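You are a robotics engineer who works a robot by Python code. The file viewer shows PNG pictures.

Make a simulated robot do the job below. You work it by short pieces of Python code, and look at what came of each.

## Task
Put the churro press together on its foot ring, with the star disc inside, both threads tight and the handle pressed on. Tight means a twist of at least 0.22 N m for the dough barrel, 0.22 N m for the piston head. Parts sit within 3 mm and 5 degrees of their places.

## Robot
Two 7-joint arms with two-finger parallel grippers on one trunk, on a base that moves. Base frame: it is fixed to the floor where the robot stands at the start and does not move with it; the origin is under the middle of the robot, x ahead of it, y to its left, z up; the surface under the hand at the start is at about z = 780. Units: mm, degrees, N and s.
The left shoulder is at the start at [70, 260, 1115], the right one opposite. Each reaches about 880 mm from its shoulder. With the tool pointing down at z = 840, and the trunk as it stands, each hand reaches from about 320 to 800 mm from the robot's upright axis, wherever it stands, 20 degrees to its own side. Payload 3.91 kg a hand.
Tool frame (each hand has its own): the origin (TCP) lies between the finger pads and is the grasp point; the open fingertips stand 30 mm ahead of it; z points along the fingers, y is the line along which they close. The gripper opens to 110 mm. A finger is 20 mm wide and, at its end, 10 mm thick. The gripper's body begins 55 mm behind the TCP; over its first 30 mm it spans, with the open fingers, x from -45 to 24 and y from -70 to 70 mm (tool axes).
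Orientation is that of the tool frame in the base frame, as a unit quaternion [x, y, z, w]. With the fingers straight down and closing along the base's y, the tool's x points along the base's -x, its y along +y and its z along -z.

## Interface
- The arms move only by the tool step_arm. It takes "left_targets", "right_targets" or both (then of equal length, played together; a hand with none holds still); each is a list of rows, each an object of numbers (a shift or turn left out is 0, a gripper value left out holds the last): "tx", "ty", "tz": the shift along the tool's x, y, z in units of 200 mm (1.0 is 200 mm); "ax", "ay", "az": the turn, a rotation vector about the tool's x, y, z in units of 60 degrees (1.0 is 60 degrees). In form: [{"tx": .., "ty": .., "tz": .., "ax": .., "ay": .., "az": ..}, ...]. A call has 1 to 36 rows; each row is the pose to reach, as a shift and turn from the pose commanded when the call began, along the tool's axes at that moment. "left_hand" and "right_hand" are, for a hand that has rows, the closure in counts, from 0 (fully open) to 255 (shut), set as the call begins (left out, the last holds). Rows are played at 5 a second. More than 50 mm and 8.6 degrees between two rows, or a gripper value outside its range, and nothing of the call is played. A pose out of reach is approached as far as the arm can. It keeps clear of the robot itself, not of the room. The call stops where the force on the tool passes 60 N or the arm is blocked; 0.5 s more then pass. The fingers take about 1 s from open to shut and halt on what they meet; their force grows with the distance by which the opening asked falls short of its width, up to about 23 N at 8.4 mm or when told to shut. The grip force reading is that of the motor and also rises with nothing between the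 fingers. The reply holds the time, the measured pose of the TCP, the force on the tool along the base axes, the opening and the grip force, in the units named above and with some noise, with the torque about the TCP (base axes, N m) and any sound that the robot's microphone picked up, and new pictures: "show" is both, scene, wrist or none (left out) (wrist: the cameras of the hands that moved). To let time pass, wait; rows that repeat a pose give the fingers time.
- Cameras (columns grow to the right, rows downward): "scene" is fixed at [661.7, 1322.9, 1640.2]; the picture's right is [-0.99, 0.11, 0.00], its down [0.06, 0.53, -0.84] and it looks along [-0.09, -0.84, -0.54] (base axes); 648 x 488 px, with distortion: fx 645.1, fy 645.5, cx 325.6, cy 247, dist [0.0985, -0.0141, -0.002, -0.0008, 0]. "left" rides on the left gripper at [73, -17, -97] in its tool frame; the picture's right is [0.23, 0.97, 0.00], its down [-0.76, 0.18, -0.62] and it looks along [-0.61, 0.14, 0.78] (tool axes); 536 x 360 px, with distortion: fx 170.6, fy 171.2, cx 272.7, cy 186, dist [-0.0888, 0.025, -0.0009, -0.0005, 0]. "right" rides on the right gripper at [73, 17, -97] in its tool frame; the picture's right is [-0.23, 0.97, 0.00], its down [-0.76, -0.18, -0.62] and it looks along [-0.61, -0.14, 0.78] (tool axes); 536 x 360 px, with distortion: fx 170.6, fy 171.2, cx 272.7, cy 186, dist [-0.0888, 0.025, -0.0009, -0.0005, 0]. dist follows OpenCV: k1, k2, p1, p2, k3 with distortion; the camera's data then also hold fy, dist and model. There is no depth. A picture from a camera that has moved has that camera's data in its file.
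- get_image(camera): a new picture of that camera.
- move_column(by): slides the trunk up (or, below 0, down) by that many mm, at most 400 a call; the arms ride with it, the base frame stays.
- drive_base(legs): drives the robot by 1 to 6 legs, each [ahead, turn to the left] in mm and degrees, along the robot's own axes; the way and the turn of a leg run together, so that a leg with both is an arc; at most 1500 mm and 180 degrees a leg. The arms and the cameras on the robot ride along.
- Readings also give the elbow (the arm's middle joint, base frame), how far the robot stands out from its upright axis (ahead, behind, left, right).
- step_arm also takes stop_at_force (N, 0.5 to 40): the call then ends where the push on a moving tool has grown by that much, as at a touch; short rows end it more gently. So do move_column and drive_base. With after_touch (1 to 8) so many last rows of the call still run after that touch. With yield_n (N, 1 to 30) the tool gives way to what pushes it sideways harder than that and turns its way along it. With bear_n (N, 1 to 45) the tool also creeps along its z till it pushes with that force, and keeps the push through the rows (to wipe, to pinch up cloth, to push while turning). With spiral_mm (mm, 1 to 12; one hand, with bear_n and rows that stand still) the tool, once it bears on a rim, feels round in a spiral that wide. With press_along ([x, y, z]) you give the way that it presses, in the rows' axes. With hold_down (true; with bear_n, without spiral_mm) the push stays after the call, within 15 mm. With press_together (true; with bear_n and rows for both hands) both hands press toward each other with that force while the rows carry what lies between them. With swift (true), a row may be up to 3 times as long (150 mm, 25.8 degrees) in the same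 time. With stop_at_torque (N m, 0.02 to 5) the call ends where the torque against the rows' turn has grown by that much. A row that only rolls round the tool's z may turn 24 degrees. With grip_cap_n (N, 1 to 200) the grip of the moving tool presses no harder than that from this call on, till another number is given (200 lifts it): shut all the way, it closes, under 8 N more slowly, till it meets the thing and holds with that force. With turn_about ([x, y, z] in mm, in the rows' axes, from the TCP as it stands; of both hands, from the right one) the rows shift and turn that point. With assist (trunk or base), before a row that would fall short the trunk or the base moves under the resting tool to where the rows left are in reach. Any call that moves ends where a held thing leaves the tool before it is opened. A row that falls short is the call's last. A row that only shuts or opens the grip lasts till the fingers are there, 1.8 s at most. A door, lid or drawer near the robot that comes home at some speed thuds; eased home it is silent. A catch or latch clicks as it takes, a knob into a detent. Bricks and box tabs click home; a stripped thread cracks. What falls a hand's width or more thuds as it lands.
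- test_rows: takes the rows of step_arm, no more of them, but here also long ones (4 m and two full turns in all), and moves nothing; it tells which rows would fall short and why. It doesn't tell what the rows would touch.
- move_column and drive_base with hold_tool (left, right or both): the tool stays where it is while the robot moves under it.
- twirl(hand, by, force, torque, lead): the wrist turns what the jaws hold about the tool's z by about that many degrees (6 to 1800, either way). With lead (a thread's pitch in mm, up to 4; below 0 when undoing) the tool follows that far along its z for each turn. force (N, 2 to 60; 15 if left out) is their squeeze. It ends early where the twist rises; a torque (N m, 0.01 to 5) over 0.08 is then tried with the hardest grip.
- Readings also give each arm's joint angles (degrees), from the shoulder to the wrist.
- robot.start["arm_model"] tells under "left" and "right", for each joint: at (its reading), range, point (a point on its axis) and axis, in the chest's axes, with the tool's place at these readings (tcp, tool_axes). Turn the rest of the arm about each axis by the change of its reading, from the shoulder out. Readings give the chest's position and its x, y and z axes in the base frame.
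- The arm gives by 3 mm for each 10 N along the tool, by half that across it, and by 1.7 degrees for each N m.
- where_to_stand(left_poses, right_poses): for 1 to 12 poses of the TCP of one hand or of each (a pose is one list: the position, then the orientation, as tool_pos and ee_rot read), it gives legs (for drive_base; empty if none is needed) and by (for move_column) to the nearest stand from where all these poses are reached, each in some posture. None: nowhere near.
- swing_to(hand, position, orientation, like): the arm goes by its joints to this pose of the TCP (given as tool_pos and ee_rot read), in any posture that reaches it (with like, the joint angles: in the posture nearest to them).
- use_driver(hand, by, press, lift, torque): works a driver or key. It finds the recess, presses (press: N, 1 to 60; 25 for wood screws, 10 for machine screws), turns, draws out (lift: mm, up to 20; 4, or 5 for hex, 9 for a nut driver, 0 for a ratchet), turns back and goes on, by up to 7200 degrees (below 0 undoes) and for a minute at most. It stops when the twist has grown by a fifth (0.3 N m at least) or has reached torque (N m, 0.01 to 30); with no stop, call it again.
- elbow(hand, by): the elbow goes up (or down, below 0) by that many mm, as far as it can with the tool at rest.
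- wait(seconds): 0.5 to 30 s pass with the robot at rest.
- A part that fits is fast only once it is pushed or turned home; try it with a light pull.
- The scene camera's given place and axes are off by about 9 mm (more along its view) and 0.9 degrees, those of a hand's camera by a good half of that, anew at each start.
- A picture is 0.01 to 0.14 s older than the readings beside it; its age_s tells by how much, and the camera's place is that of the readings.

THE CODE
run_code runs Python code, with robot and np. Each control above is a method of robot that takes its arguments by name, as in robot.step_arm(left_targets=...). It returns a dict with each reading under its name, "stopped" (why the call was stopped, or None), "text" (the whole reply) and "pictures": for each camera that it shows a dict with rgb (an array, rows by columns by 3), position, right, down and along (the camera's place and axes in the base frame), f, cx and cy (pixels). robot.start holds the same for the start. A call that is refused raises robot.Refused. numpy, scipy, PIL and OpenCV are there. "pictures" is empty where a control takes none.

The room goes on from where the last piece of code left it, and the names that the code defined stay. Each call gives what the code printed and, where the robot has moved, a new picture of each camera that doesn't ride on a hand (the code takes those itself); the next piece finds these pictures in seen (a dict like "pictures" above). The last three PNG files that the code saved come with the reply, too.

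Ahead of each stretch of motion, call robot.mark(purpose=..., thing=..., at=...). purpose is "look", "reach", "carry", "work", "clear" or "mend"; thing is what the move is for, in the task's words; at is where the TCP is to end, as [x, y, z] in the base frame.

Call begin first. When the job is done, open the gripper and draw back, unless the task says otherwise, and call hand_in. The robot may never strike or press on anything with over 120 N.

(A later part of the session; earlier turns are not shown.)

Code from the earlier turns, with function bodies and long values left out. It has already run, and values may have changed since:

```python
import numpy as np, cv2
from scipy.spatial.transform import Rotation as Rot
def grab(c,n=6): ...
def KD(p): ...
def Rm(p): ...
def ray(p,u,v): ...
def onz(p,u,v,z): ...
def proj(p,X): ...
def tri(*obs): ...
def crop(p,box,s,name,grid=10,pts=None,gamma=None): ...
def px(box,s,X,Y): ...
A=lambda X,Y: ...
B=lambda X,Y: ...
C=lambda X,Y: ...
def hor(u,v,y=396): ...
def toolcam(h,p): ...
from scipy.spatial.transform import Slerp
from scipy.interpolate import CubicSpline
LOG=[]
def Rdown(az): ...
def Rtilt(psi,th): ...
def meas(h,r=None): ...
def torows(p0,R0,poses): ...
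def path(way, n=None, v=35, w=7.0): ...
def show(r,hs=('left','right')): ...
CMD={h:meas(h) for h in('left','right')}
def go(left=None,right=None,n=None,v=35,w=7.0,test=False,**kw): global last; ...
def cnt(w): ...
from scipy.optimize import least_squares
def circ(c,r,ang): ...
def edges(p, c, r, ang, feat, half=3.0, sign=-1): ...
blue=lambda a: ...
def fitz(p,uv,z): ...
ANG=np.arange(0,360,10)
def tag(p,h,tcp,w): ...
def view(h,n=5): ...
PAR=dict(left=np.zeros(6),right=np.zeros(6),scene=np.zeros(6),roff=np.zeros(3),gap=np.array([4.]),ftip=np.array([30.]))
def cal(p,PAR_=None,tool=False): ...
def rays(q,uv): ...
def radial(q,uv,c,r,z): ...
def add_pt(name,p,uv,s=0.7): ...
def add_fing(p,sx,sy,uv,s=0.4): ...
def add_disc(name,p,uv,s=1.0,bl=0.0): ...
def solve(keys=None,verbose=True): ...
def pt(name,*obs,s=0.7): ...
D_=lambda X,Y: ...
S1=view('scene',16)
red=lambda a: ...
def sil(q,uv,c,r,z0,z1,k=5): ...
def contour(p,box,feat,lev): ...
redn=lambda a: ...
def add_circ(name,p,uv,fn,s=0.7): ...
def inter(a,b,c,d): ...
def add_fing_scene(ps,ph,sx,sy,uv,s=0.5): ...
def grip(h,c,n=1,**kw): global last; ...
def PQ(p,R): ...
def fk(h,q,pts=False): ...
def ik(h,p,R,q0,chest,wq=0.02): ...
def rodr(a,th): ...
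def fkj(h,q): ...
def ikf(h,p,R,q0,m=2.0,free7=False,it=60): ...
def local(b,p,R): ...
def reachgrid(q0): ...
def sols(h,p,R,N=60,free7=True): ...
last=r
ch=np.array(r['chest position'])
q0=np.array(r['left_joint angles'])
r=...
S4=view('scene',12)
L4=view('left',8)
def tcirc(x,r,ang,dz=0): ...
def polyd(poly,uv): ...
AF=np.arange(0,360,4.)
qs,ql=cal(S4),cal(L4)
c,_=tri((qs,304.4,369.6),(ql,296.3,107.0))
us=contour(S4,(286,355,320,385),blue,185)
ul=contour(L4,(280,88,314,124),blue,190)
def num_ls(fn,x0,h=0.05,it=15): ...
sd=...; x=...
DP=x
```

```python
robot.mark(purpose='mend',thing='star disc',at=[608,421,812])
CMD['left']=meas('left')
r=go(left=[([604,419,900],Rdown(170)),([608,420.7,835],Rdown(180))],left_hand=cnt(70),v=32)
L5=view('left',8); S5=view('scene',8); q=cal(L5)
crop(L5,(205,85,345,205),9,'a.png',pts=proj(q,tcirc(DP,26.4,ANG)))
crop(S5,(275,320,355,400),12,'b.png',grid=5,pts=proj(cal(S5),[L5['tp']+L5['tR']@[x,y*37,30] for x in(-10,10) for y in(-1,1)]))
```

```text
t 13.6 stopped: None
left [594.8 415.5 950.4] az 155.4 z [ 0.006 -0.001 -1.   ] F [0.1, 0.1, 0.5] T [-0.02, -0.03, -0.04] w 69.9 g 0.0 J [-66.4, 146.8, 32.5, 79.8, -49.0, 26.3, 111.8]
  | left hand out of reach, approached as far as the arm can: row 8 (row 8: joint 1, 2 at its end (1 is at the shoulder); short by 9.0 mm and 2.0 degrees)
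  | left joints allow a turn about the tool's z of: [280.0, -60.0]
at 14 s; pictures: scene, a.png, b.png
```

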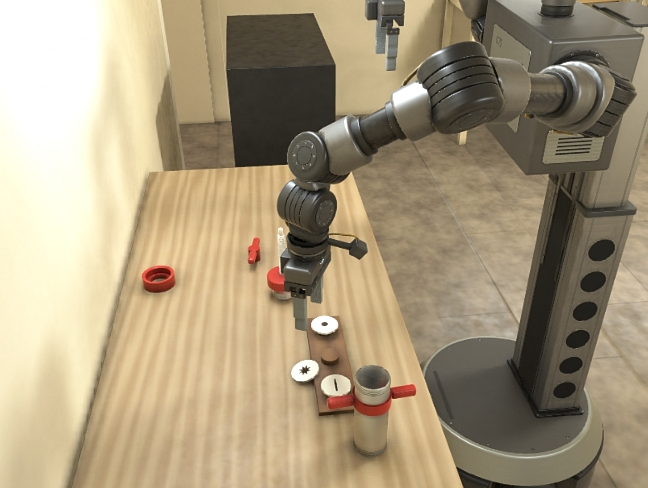

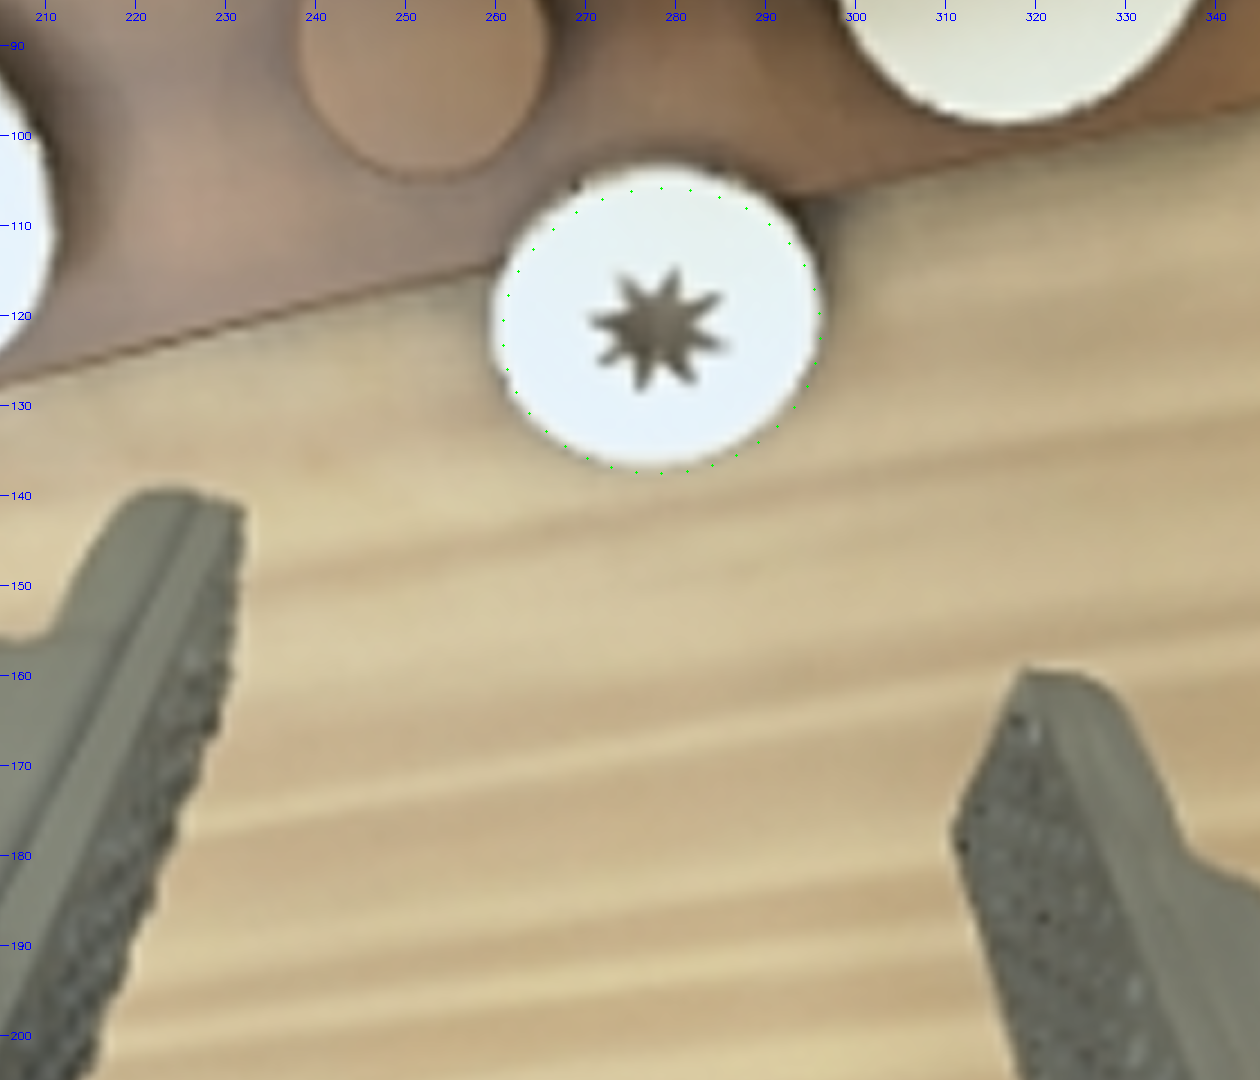

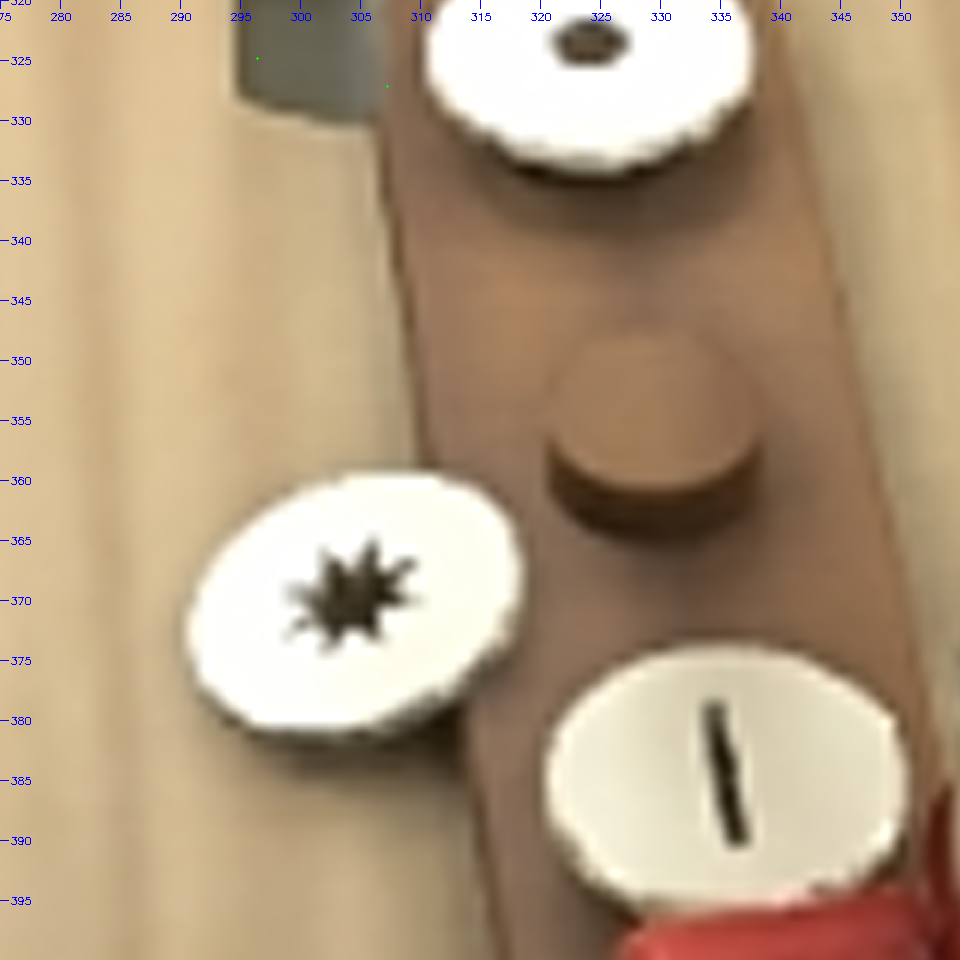

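```python
def go(left=None,right=None,n=None,v=35,w=7.0,test=False,check=True,**kw):
    global last
    ways={h:[CMD[h]]+list(x) for h,x in(('left',left),('right',right)) if x is not None}
    if n is None: n=max(len(path(x,None,v,w)) for x in ways.values())
    args={h+'_targets':torows(*CMD[h],path(x,n,v,w)) for h,x in ways.items()}
    if test or check:
        r=robot.test_rows(**args)
        bad=any(k in r['text'] for k in('short','out of reach'))and 'no row' not in r['text'].lower() and 'none' not in r['text'].lower()
        if test or bad:
            print('TEST',n,r['text'])
            if test: return r
            raise RuntimeError('rows fall short')
    r=robot.step_arm(**args,**kw); last=r; LOG.append(r)
    for h,x in ways.items():
        CMD[h]=(np.array(x[-1][0],float),x[-1][1]) if not(r['stopped'] or 'out of reach' in r['text']) else meas(h)
    show(r,tuple(ways)); return r
CMD['left']=meas('left'); ch=np.array(last['chest position']); qn=np.array(last['left_joint angles']); print(ch)
out=[]
for a in ([560,430,1080],[500,500,1080],[450,560,1080],[400,620,1080],[450,560,1130]):
    qa,e,_=ikf('left',np.array(a,float)-ch,Rdown(155),qn)
    for b in ([470,430,1065],[460,520,1065],[450,580,1065],[400,620,1065],[560,420,1065]):
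        qb,e2,_=ikf('left',np.array(b,float)-ch,Rdown(170),[110,50,-120,100,-75,10,115])
        if e>1 or e2>1: print('no',a,b); continue
        T=np.array([fkj('left',qa+(qb-qa)*s)[0]+ch for s in np.linspace(0,1,21)]); A_,B_=np.array(a,float),np.array(b,float)
        t=np.clip((T-A_)@(B_-A_)/((B_-A_)@(B_-A_)),0,1); dev=np.linalg.norm(T-A_-t[:,None]*(B_-A_),axis=1).max()
        print(a,b,qa.round(),qb.round(),'dev',round(dev),'zmin',round(T[:,2].min()))
r=go(left=[([560,430,1080],Rdown(155))],test=True); print(r.keys())
```

```text
[-6.0000e-01 -6.0000e-01  1.2243e+03]
[560, 430, 1080] [470, 430, 1065] [-48. 144.  30.  88. -59.  34. 108.] [ 126.   56. -123.  108.  -82.   18.  128.] dev 268 zmin 953
[560, 430, 1080] [460, 520, 1065] [-48. 144.  30.  88. -59.  34. 108.] [ 134.   61. -136.   98.  -82.   19.  110.] dev 224 zmin 943
[560, 430, 1080] [450, 580, 1065] [-48. 144.  30.  88. -59.  34. 108.] [ 139.   63. -144.   90.  -82.   20.   98.] dev 201 zmin 933
no [560, 430, 1080] [400, 620, 1065]
[560, 430, 1080] [560, 420, 1065] [-48. 144.  30.  88. -59.  34. 108.] [ 118.   44. -120.   84.  -82.   21.  116.] dev 337 zmin 911
[500, 500, 1080] [470, 430, 1065] [-40. 134.  24.  95. -62.  30. 101.] [ 126.   56. -123.  108.  -82.   18.  128.] dev 212 zmin 950
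[500, 500, 1080] [460, 520, 1065] [-40. 134.  24.  95. -62.  30. 101.] [ 134.   61. -136.   98.  -82.   19.  110.] dev 195 zmin 940
[500, 500, 1080] [450, 580, 1065] [-40. 134.  24.  95. -62.  30. 101.] [ 139.   63. -144.   90.  -82.   20.   98.] dev 176 zmin 931
no [500, 500, 1080] [400, 620, 1065]
[500, 500, 1080] [560, 420, 1065] [-40. 134.  24.  95. -62.  30. 101.] [ 118.   44. -120.   84.  -82.   21.  116.] dev 226 zmin 908
[450, 560, 1080] [470, 430, 1065] [-31. 126.  16.  96. -67.  28.  92.] [ 126.   56. -123.  108.  -82.   18.  128.] dev 157 zmin 946
[450, 560, 1080] [460, 520, 1065] [-31. 126.  16.  96. -67.  28.  92.] [ 134.   61. -136.   98.  -82.   19.  110.] dev 172 zmin 938
[450, 560, 1080] [450, 580, 1065] [-31. 126.  16.  96. -67.  28.  92.] [ 139.   63. -144.   90.  -82.   20.   98.] dev 172 zmin 930
no [450, 560, 1080] [400, 620, 1065]
[450, 560, 1080] [560, 420, 1065] [-31. 126.  16.  96. -67.  28.  92.] [ 118.   44. -120.   84.  -82.   21.  116.] dev 183 zmin 905
[400, 620, 1080] [470, 430, 1065] [-20. 119.   7.  94. -73.  26.  80.] [ 126.   56. -123.  108.  -82.   18.  128.] dev 146 zmin 942
[400, 620, 1080] [460, 520, 1065] [-20. 119.   7.  94. -73.  26.  80.] [ 134.   61. -136.   98.  -82.   19.  110.] dev 154 zmin 936
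[400, 620, 1080] [450, 580, 1065] [-20. 119.   7.  94. -73.  26.  80.] [ 139.   63. -144.   90.  -82.   20.   98.] dev 161 zmin 928
no [400, 620, 1080] [400, 620, 1065]
[400, 620, 1080] [560, 420, 1065] [-20. 119.   7.  94. -73.  26.  80.] [ 118.   44. -120.   84.  -82.   21.  116.] dev 182 zmin 904
[450, 560, 1130] [470, 430, 1065] [-26. 129.  16.  94. -71.  33.  89.] [ 126.   56. -123.  108.  -82.   18.  128.] dev 180 zmin 958
[450, 560, 1130] [460, 520, 1065] [-26. 129.  16.  94. -71.  33.  89.] [ 134.   61. -136.   98.  -82.   19.  110.] dev 190 zmin 949
[450, 560, 1130] [450, 580, 1065] [-26. 129.  16.  94. -71.  33.  89.] [ 139.   63. -144.   90.  -82.   20.   98.] dev 173 zmin 940
no [450, 560, 1130] [400, 620, 1065]
[450, 560, 1130] [560, 420, 1065] [-26. 129.  16.  94. -71.  33.  89.] [ 118.   44. -120.   84.  -82.   21.  116.] dev 207 zmin 920
TEST 6 every row is in reach
dict_keys(['stopped', 'text', 'every row is in reach', 'pictures'])
at 14 s; pictures: scene
```

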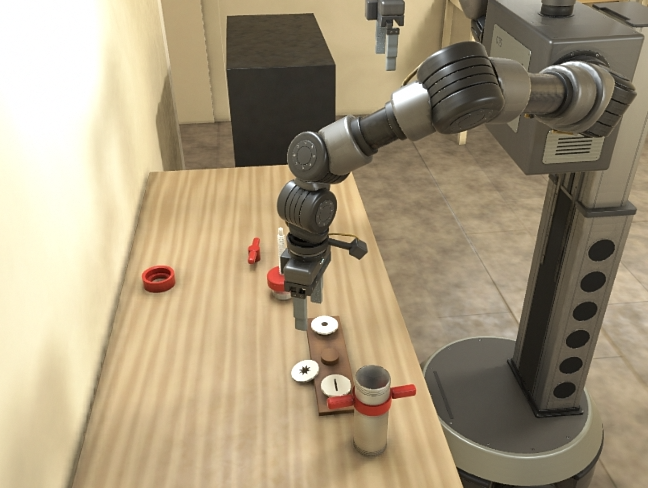

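```python
def go(left=None,right=None,n=None,v=35,w=7.0,test=False,check=True,**kw):
    global last
    ways={h:[CMD[h]]+list(x) for h,x in(('left',left),('right',right)) if x is not None}
    if n is None: n=max(len(path(x,None,v,w)) for x in ways.values())
    args={h+'_targets':torows(*CMD[h],path(x,n,v,w)) for h,x in ways.items()}
    if test or check:
        r=robot.test_rows(**args); bad=not r['text'].startswith('every row is in reach')
        if test or bad:
            print('TEST',n,r['text'])
            if test: return r
            raise RuntimeError('rows fall short')
    r=robot.step_arm(**args,**kw); last=r; LOG.append(r)
    for h,x in ways.items():
        CMD[h]=(np.array(x[-1][0],float),x[-1][1]) if not(r['stopped'] or 'out of reach' in r['text']) else meas(h)
    show(r,tuple(ways)); return r
def tst(h,poses):
    r=robot.test_rows(**{h+'_targets':torows(*CMD[h],poses)}); print(r['text']); return r
D=lambda x,y,z,az=170:(np.array([x,y,z],float),Rdown(az))
for via in ([D(363,421,950)],
            [D(380,440,980),D(270,580,930)],
            [D(380,440,980),D(270,580,860)],
            [D(380,440,980),D(270,650,900),D(330,600,850)],
            [D(380,440,980),D(200,650,900),D(330,650,850)]):
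    print([v[0].tolist() for v in via])
    tst('left',via+[D(363,421,880),D(363,421,812),D(363,421,900),D(623,93,900,150)])
```

```text
[[363.0, 421.0, 950.0]]
left hand would fall short: row 3, 5 (row 3: joint 1 at its end (1 is at the shoulder); short by 15.0 mm and 0.0 degrees; another posture of the arm reaches the last pose; with assist the robot looks for a place from which the rows are in reach)
[[380.0, 440.0, 980.0], [270.0, 580.0, 930.0]]
every row is in reach
[[380.0, 440.0, 980.0], [270.0, 580.0, 860.0]]
left hand would fall short: row 4, 6 (row 4: joint 1 at its end (1 is at the shoulder); short by 10.0 mm and 0.0 degrees; another posture of the arm reaches the last pose; with assist the robot looks for a place from which the rows are in reach)
[[380.0, 440.0, 980.0], [270.0, 650.0, 900.0], [330.0, 600.0, 850.0]]
every row is in reach
[[380.0, 440.0, 980.0], [200.0, 650.0, 900.0], [330.0, 650.0, 850.0]]
every row is in reach
at 14 s; pictures: scene
```

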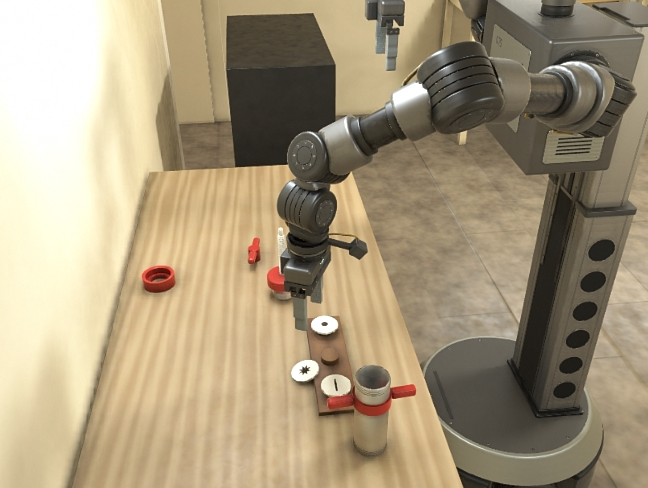

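```python
def smooth(way,n):
    P=np.array([q[0] for q in way],float); d=np.linalg.norm(np.diff(P,axis=0),axis=1); s=np.r_[0,np.cumsum(d)]
    f=CubicSpline(s,P,bc_type='natural'); sl=Slerp(s,Rot.from_matrix([q[1] for q in way]))
    e=min(0.5,2.0/n); u=np.arange(1,n+1)/n
    g=np.where(u<e,u*u/(2*e),np.where(u>1-e,1-e-(1-u)**2/(2*e),u-e/2))/(1-e)
    return [(f(t),sl(t).as_matrix()) for t in np.clip(g*s[-1],0,s[-1])]
for via in ([D(380,450,975),D(265,585,930),D(363,421,890,180)],[D(380,460,975),D(260,620,920),D(363,421,890,180)],[D(380,460,975),D(240,600,935),D(363,421,890,180)],[D(380,460,975),D(280,560,940),D(363,421,890,180)]):
    for n in (22,26):
        ps=path([CMD['left']]+via,n)
        print([v[0].tolist() for v in via],n)
        tst('left',ps+[D(363,421,812,180),D(363,421,900),D(623,93,900,150),D(623,93,1000,150),D(266,597,1000,180),D(266,597,940,180),D(266,597,1000,180),D(623,93,1000,200)])
```

```text
[[380.0, 450.0, 975.0], [265.0, 585.0, 930.0], [363.0, 421.0, 890.0]] 22
left hand would fall short: row 27, 28, 29, 30 (row 27: joint 3, 5 at its end (1 is at the shoulder); short by 124.0 mm and 6.0 degrees; another posture of the arm reaches the last pose; with assist the robot looks for a place from which the rows are in reach)
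[[380.0, 450.0, 975.0], [265.0, 585.0, 930.0], [363.0, 421.0, 890.0]] 26
left hand would fall short: row 31, 32, 33, 34 (row 31: joint 3, 5 at its end (1 is at the shoulder); short by 120.0 mm and 6.0 degrees; another posture of the arm reaches the last pose; with assist the robot looks for a place from which the rows are in reach)
[[380.0, 460.0, 975.0], [260.0, 620.0, 920.0], [363.0, 421.0, 890.0]] 22
left hand would fall short: row 27, 28, 29, 30 (row 27: joint 3, 5 at its end (1 is at the shoulder); short by 122.0 mm and 6.0 degrees; another posture of the arm reaches the last pose; with assist the robot looks for a place from which the rows are in reach)
[[380.0, 460.0, 975.0], [260.0, 620.0, 920.0], [363.0, 421.0, 890.0]] 26
left hand would fall short: row 31, 32, 33, 34 (row 31: joint 3, 5 at its end (1 is at the shoulder); short by 120.0 mm and 6.0 degrees; another posture of the arm reaches the last pose; with assist the robot looks for a place from which the rows are in reach)
[[380.0, 460.0, 975.0], [240.0, 600.0, 935.0], [363.0, 421.0, 890.0]] 22
left hand would fall short: row 27, 28, 29, 30 (row 27: joint 3, 5 at its end (1 is at the shoulder); short by 122.0 mm and 6.0 degrees; another posture of the arm reaches the last pose; with assist the robot looks for a place from which the rows are in reach)
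[[380.0, 460.0, 975.0], [240.0, 600.0, 935.0], [363.0, 421.0, 890.0]] 26
left hand would fall short: row 31, 32, 33, 34 (row 31: joint 3, 5 at its end (1 is at the shoulder); short by 120.0 mm and 6.0 degrees; another posture of the arm reaches the last pose; with assist the robot looks for a place from which the rows are in reach)
[[380.0, 460.0, 975.0], [280.0, 560.0, 940.0], [363.0, 421.0, 890.0]] 22
left hand would fall short: row 27, 28, 29, 30 (row 27: joint 3, 5 at its end (1 is at the shoulder); short by 124.0 mm and 6.0 degrees; another posture of the arm reaches the last pose; with assist the robot looks for a place from which the rows are in reach)
[[380.0, 460.0, 975.0], [280.0, 560.0, 940.0], [363.0, 421.0, 890.0]] 26
left hand would fall short: row 31, 32, 33, 34 (row 31: joint 3, 5 at its end (1 is at the shoulder); short by 120.0 mm and 6.0 degrees; another posture of the arm reaches the last pose; with assist the robot looks for a place from which the rows are in reach)
at 14 s; pictures: scene
```

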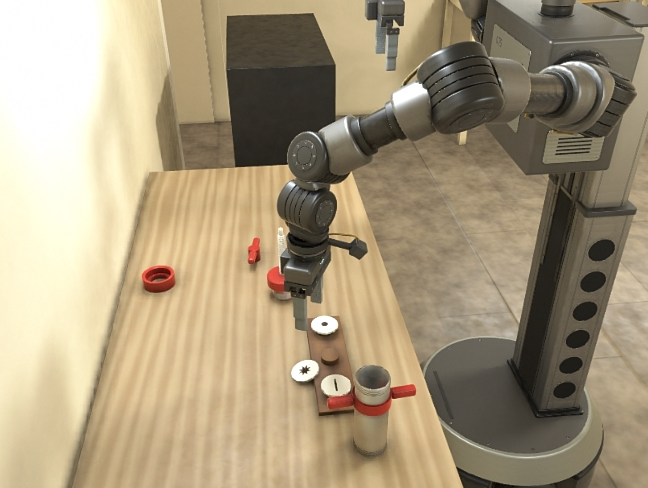

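```python
via=[D(380,450,975),D(265,585,930),D(363,421,890,180)]
ps=path([CMD['left']]+via,18)
for d,cz in ((245,1270),(245,1290),(260,1290),(260,1310),(275,1310),(230,1290)):
    E=lambda x,y,z,az=170:D(x-d,y,z-(cz-1225),az)
    print('==',d,cz)
    tst('left',ps+[E(608,421,810,180),E(608,421,880),E(868,93,880,150),E(868,93,835,150),E(868,93,900,150),E(620,500,975,180),E(511,597,975,180),E(511,597,940,180),E(511,597,985,180),E(620,500,990,180),E(868,93,990,200),E(868,93,950,200)])
    tst('left',ps+[E(868,93,990,150),E(632,164,1010,130),E(632,164,935,130),E(632,164,1050,130),E(868,93,1140,200),E(868,93,1060,200),E(868,93,1130,100),E(693,19,900,90),E(693,19,820,90),E(693,19,950,90),E(868,93,1130,90)])
    Rr=Rtilt(60,20); p,R=local((d,0,0,cz),np.array([909,93,803])-22*Rr[:,2],Rr); q,e,_=ikf('right',p,R,[80,10,-120,70,15,0,-80]); print('  R',q.round(),round(e,1))
```

```text
== 245 1270
left hand would fall short: row 25, 26, 27, 28 (row 25: joint 5 at its end (1 is at the shoulder); short by 73.0 mm and 0.0 degrees; another posture of the arm reaches the last pose; with assist the robot looks for a place from which the rows are in reach)
every row is in reach
  R [  60.    1. -125.   43.   25.    8.  -91.] 0.4
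== 245 1290
every row is in reach
every row is in reach
  R [  56.   -2. -124.   34.   26.   13.  -90.] 0.3
== 260 1290
every row is in reach
every row is in reach
  R [  57.    1. -126.   41.   27.    8.  -92.] 0.1
== 260 1310
every row is in reach
every row is in reach
  R [  53.   -2. -125.   31.   28.   13.  -91.] 0.1
== 275 1310
every row is in reach
left hand would fall short: row 23, 24 (row 23: joint 5, 7 at its end (1 is at the shoulder); short by 28.0 mm and 8.0 degrees; another posture of the arm reaches the last pose; with assist the robot looks for a place from which the rows are in reach)
  R [  55.    0. -126.   40.   29.    8.  -93.] 0.2
== 230 1290
every row is in reach
every row is in reach
  R [  54.   -6. -122.   22.   25.   20.  -89.] 0.2
at 14 s; pictures: scene
```

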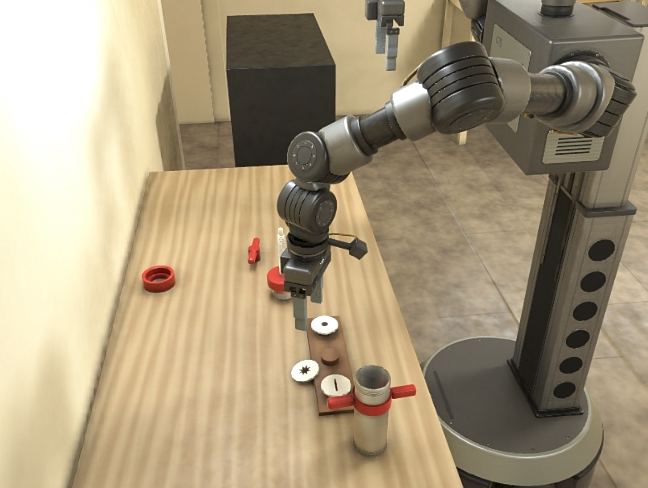

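```python
robot.mark(purpose='mend',thing='star disc',at=[608,421,940])
r=go(left=[D(380,450,975),D(265,585,930),D(353,421,870,180)],n=22)
print(r['left_elbow'])
```

```text
t 19.3 stopped: None
left [352.9 422.  867. ] az -179.5 z [ 0.002  0.002 -1.   ] F [0.3, -1.1, 0.5] T [-0.04, 0.01, 0.03] w 69.9 g 0.1 J [64.5, 70.2, -79.5, 126.1, -84.0, -15.0, 144.7]
  | left joints allow a turn about the tool's z of: [310.0, -20.0]
[215.0, 607.4, 1164.4]
at 19 s; pictures: scene
```

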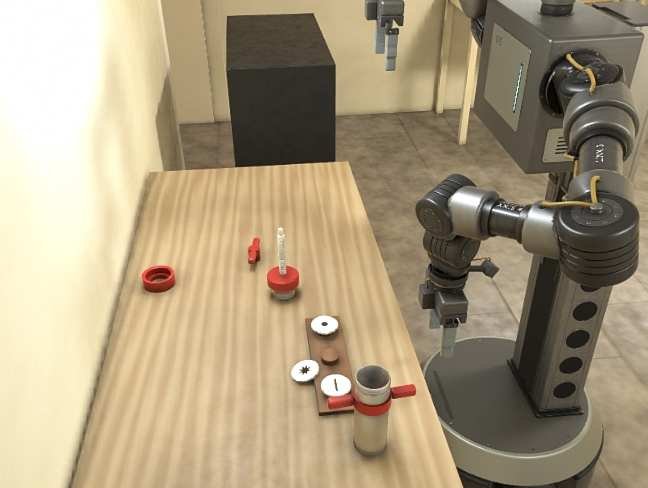

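```python
r=robot.move_column(by=70); last=r; print(r['stopped'],r['chest position'])
if not r['stopped']:
    r=robot.drive_base(legs=[[255,0]]); last=r; show(r); print(r['chest position'],r['robot x, y, heading'])
L6=view('left',8); R1=view('right',8); S6=view('scene',8)
crop(L6,(0,0,536,260),2.5,'a.png',grid=20,pts=np.r_[proj(cal(L6),tcirc(DP,26.4,ANG)),proj(cal(L6),circ([*PAR['round'],809.6],26.4,ANG)),proj(cal(L6),circ([*PAR['slot'],809.6],26.4,ANG))])
crop(R1,(0,0,536,260),2.5,'b.png',grid=20)
```

```text
None [-0.2, 0.8, 1294.5]
t 23.2 stopped: None
left [606.2 423.7 937.9] az -179.5 z [ 0.002  0.    -1.   ] F [-0.6, 0.2, 0.0] T [0.0, 0.01, -0.02] w 69.9 g 0.0 J [65.9, 70.3, -80.8, 126.2, -83.6, -14.6, 144.7]
right [ 637.5  -55.2 1316.7] az -179.8 z [-0.002  0.002 -1.   ] F [-0.2, -0.6, -0.6] T [-0.03, -0.03, -0.02] w 110.0 g 0.1 J [151.3, 9.1, -112.8, 112.6, -52.1, 51.1, -161.1]
[255.1, -0.1, 1295.1] [259.1, -2.2, 0.2]
at 23 s; pictures: scene, a.png, b.png
```

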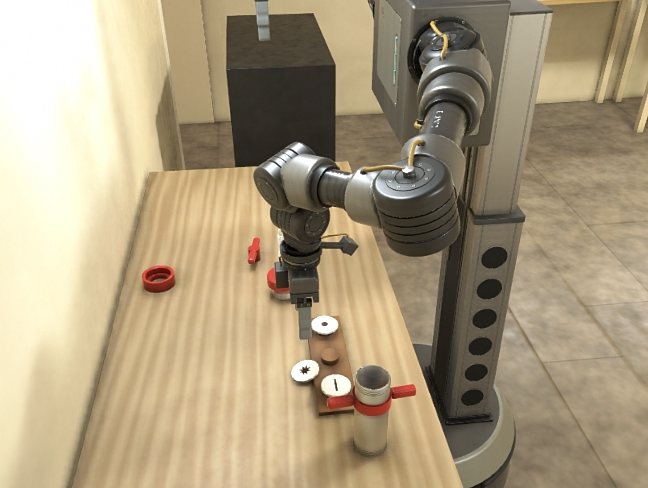

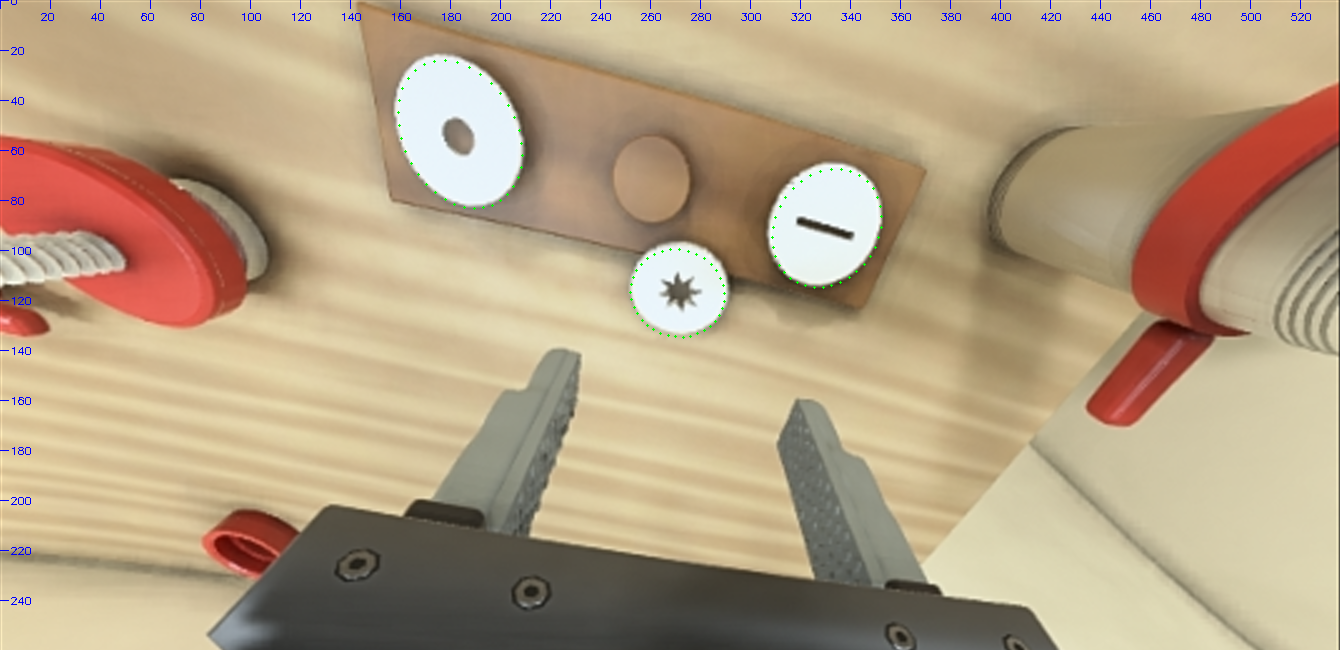

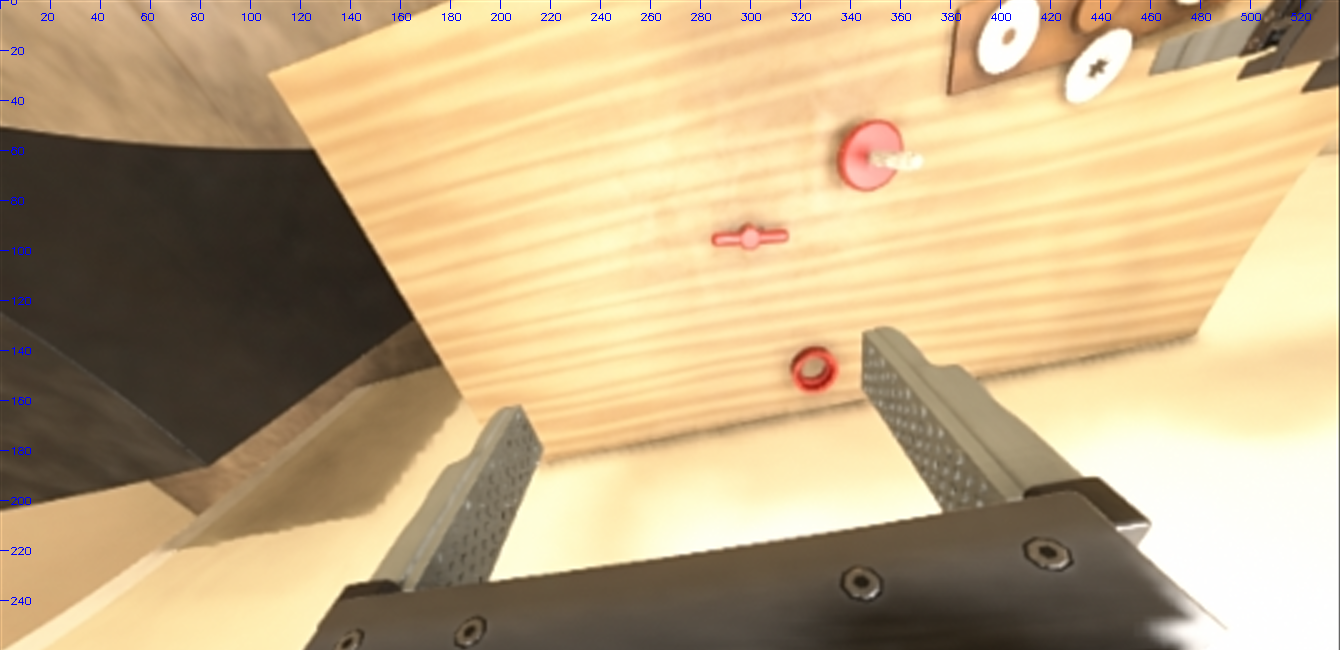

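```python
CMD['left']=meas('left'); CMD['right']=meas('right')
print(onz(cal(L6),271.8,116.3,792), onz(cal(L5),278.1,121.4,792), tri((cal(L6),271.8,116.3),(cal(S4),304.4,369.6),(cal(R1),439.3,26.5)))
print('ring',tri((cal(R1),325.3,148.2),(cal(S1),157.4,274.1)))
print('wall edge',onz(cal(R1),300,167.5,782),onz(cal(R1),440,141,782),onz(cal(L6),40,226,782))
Rr=Rtilt(60,20); hd=np.array([0.5,0.866,0])
RGRASP=np.array([909,93,809.])-20.5*hd
pre=RGRASP-60*hd+[0,0,35]
lw=[D(607,420.7,832,180)]; rw=[(np.array([790,-40,1020.]),Rtilt(95,55)),(pre,Rr)]
r=go(left=lw,right=rw,test=True)
r=go(right=[(pre,Rr)],test=True)
```

```text
[604.86060589 421.43635425 792.        ] [605.79027943 420.59089894 792.        ] (array([604.2, 422.4, 793.9]), [1.1, 2.1, 2.3])
ring (array([906.7,  91.4, 804.2]), [3.3, 3.3])
wall edge [984.66893272 -16.30044544 782.        ] [980.46703774 573.00194096 782.        ] [1000.94267995  -98.75588781  782.        ]
TEST 22 every row is in reach
TEST 21 every row is in reach
at 23 s; pictures: scene
```

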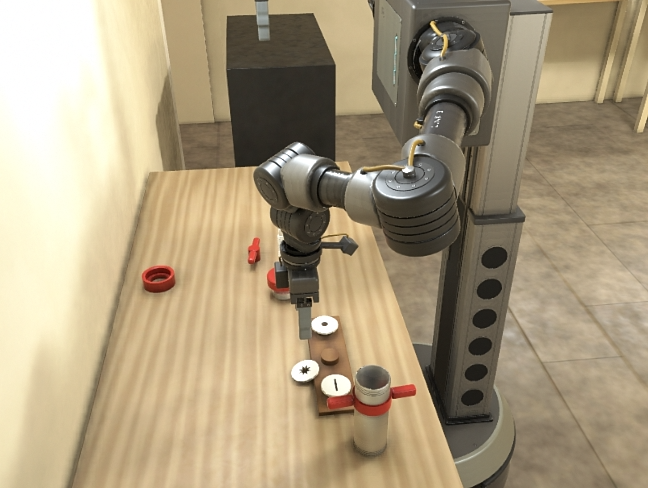

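```python
robot.mark(purpose='mend',thing='star disc',at=[605.5,421,832])
r=go(left=[D(605.5,421,832,180)],right=rw,right_hand=cnt(92))
L7=view('left',8); R2=view('right',8); S7=view('scene',8)
crop(L7,(205,95,345,205),9,'a.png',pts=proj(cal(L7),tcirc(DP,26.4,ANG)))
crop(R2,(0,0,536,260),2.5,'b.png',grid=20,pts=proj(cal(R2),circ([909,93,807],34,ANG)))
crop(S7,(275,320,355,400),12,'c.png',grid=5,pts=proj(cal(S7),[L7['tp']+L7['tR']@[x,y*37,30] for x in(-10,10) for y in(-1,1)]))
```

```text
t 28.1 stopped: None
left [606.1 422.4 830.6] az 180.0 z [ 0.002  0.002 -1.   ] F [-0.5, 0.4, -0.2] T [0.0, 0.0, -0.02] w 69.9 g 0.0 J [61.1, 65.6, -96.7, 113.2, -63.0, -23.5, 132.4]
right [870.7  23.4 845.2] az 59.4 z [ 0.469  0.813 -0.345] F [-0.4, -0.4, 0.5] T [0.02, -0.02, 0.04] w 91.9 g 0.0 J [55.1, 17.2, -103.5, 66.3, 12.1, 4.6, -114.1]
  | left joints allow a turn about the tool's z of: [310.0, -40.0]
  | right joints allow a turn about the tool's z of: [360.0, -90.0]
at 28 s; pictures: scene, a.png, b.png, c.png
```

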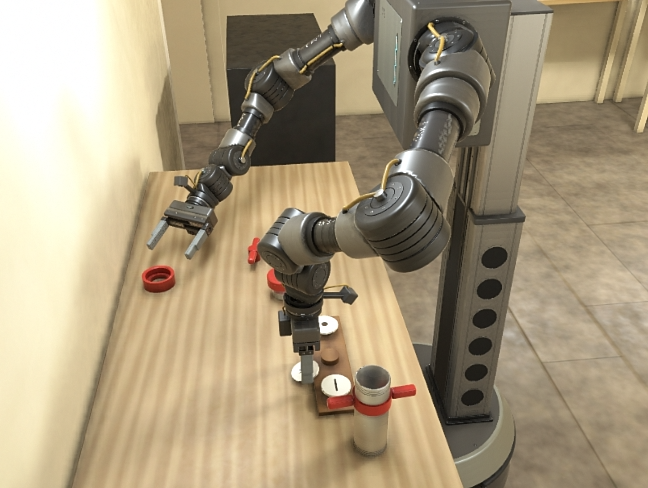

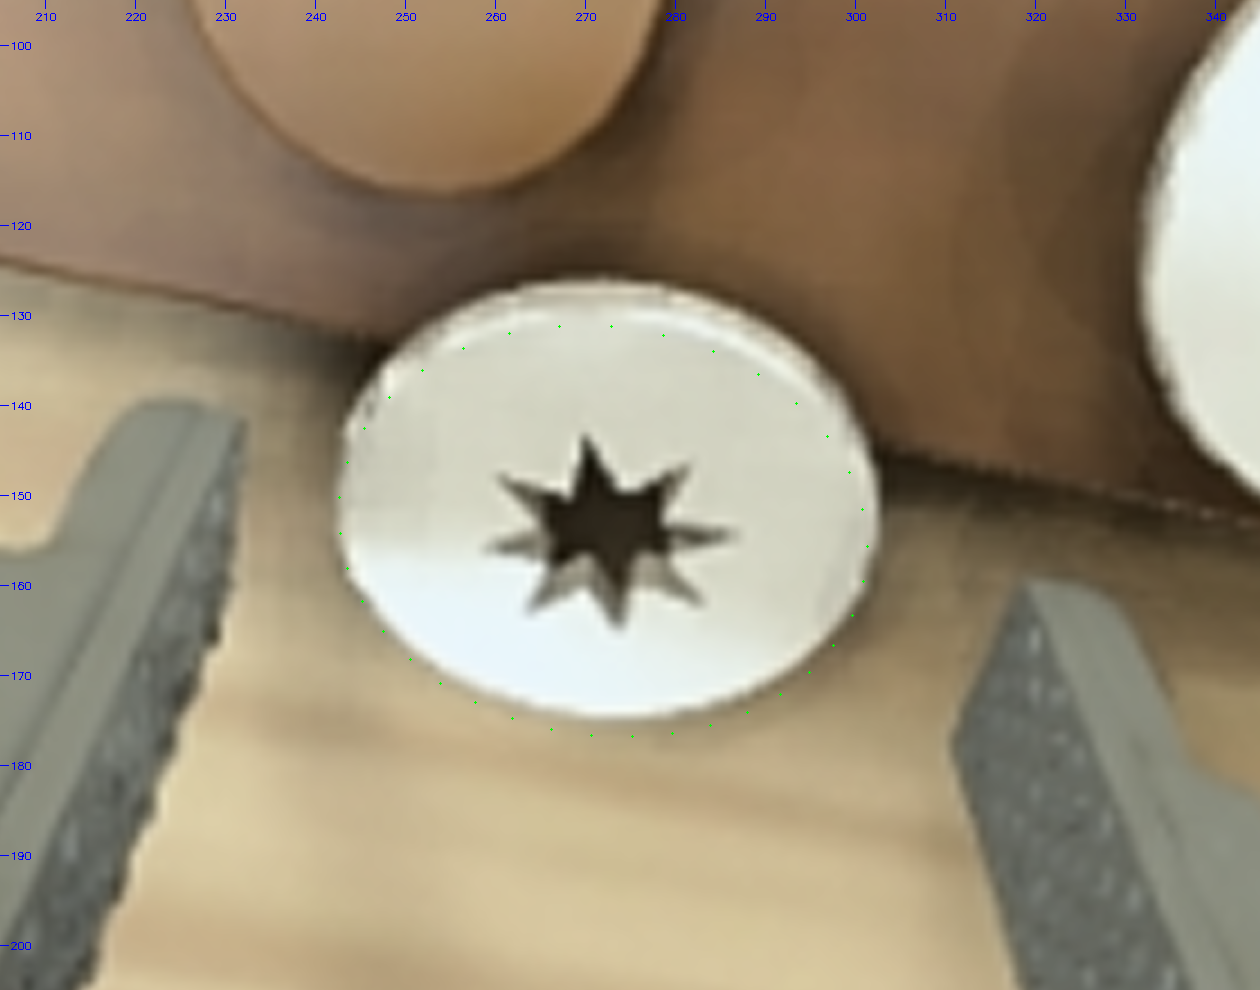

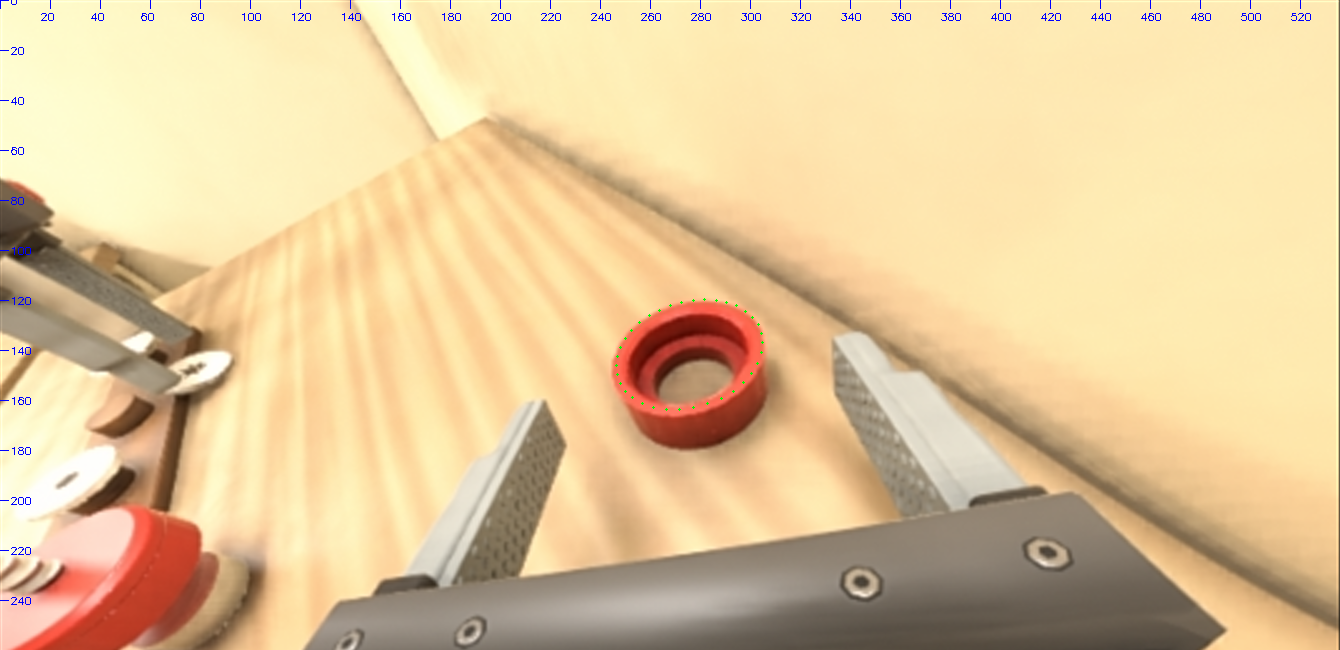

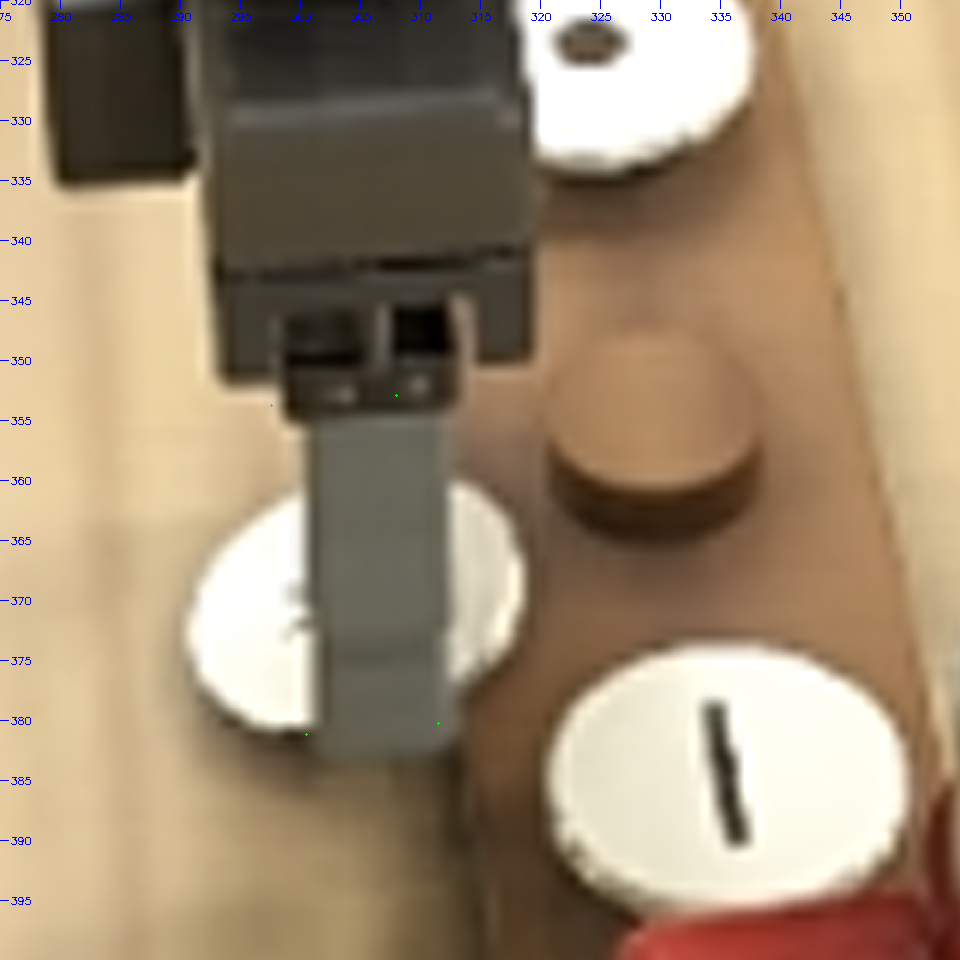

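```python
print(tri((cal(L7),272.0,155.2),(cal(L6),271.8,116.3),(cal(L5),278.1,121.4)), tri((cal(L7),272.0,155.2),(cal(S4),304.4,369.6)))
for z in (788,790,792,794): print(onz(cal(L7),272.0,155.2,z).round(1),onz(cal(S4),304.4,369.6,z).round(1))
q=cal(L7)
ul=contour(L7,(238,122,306,178),blue,160)
x,sd=num_ls(lambda x:polyd(proj(q,np.r_[tcirc([*x[:3],0,12.5],26.3,AF),tcirc([*x[:3],0,12.5],26.3,AF,-3)]),ul),[605,421,791]); print(x,sd)
crop(R2,(238,112,314,186),14,'a.png',grid=5,gamma=0.8)
crop(R2,(0,80,110,260),7,'b.png',grid=10)
crop(L6,(0,40,120,140),10,'c.png',grid=10)
```

```text
(array([604. , 420.7, 796.5]), [0.6, 0.6, 0.3]) (array([606.3, 420.8, 791.8]), [0.3, 0.3])
[608.6 421.1 788. ] [605.9 417.  788. ]
[607.6 420.9 790. ] [606.  419.1 790. ]
[606.5 420.7 792. ] [606.2 421.2 792. ]
[605.4 420.4 794. ] [606.3 423.3 794. ]
[605.87381813 420.56259898 792.59145185] 0.3509240064004946
at 28 s; pictures: a.png, b.png, c.png
```

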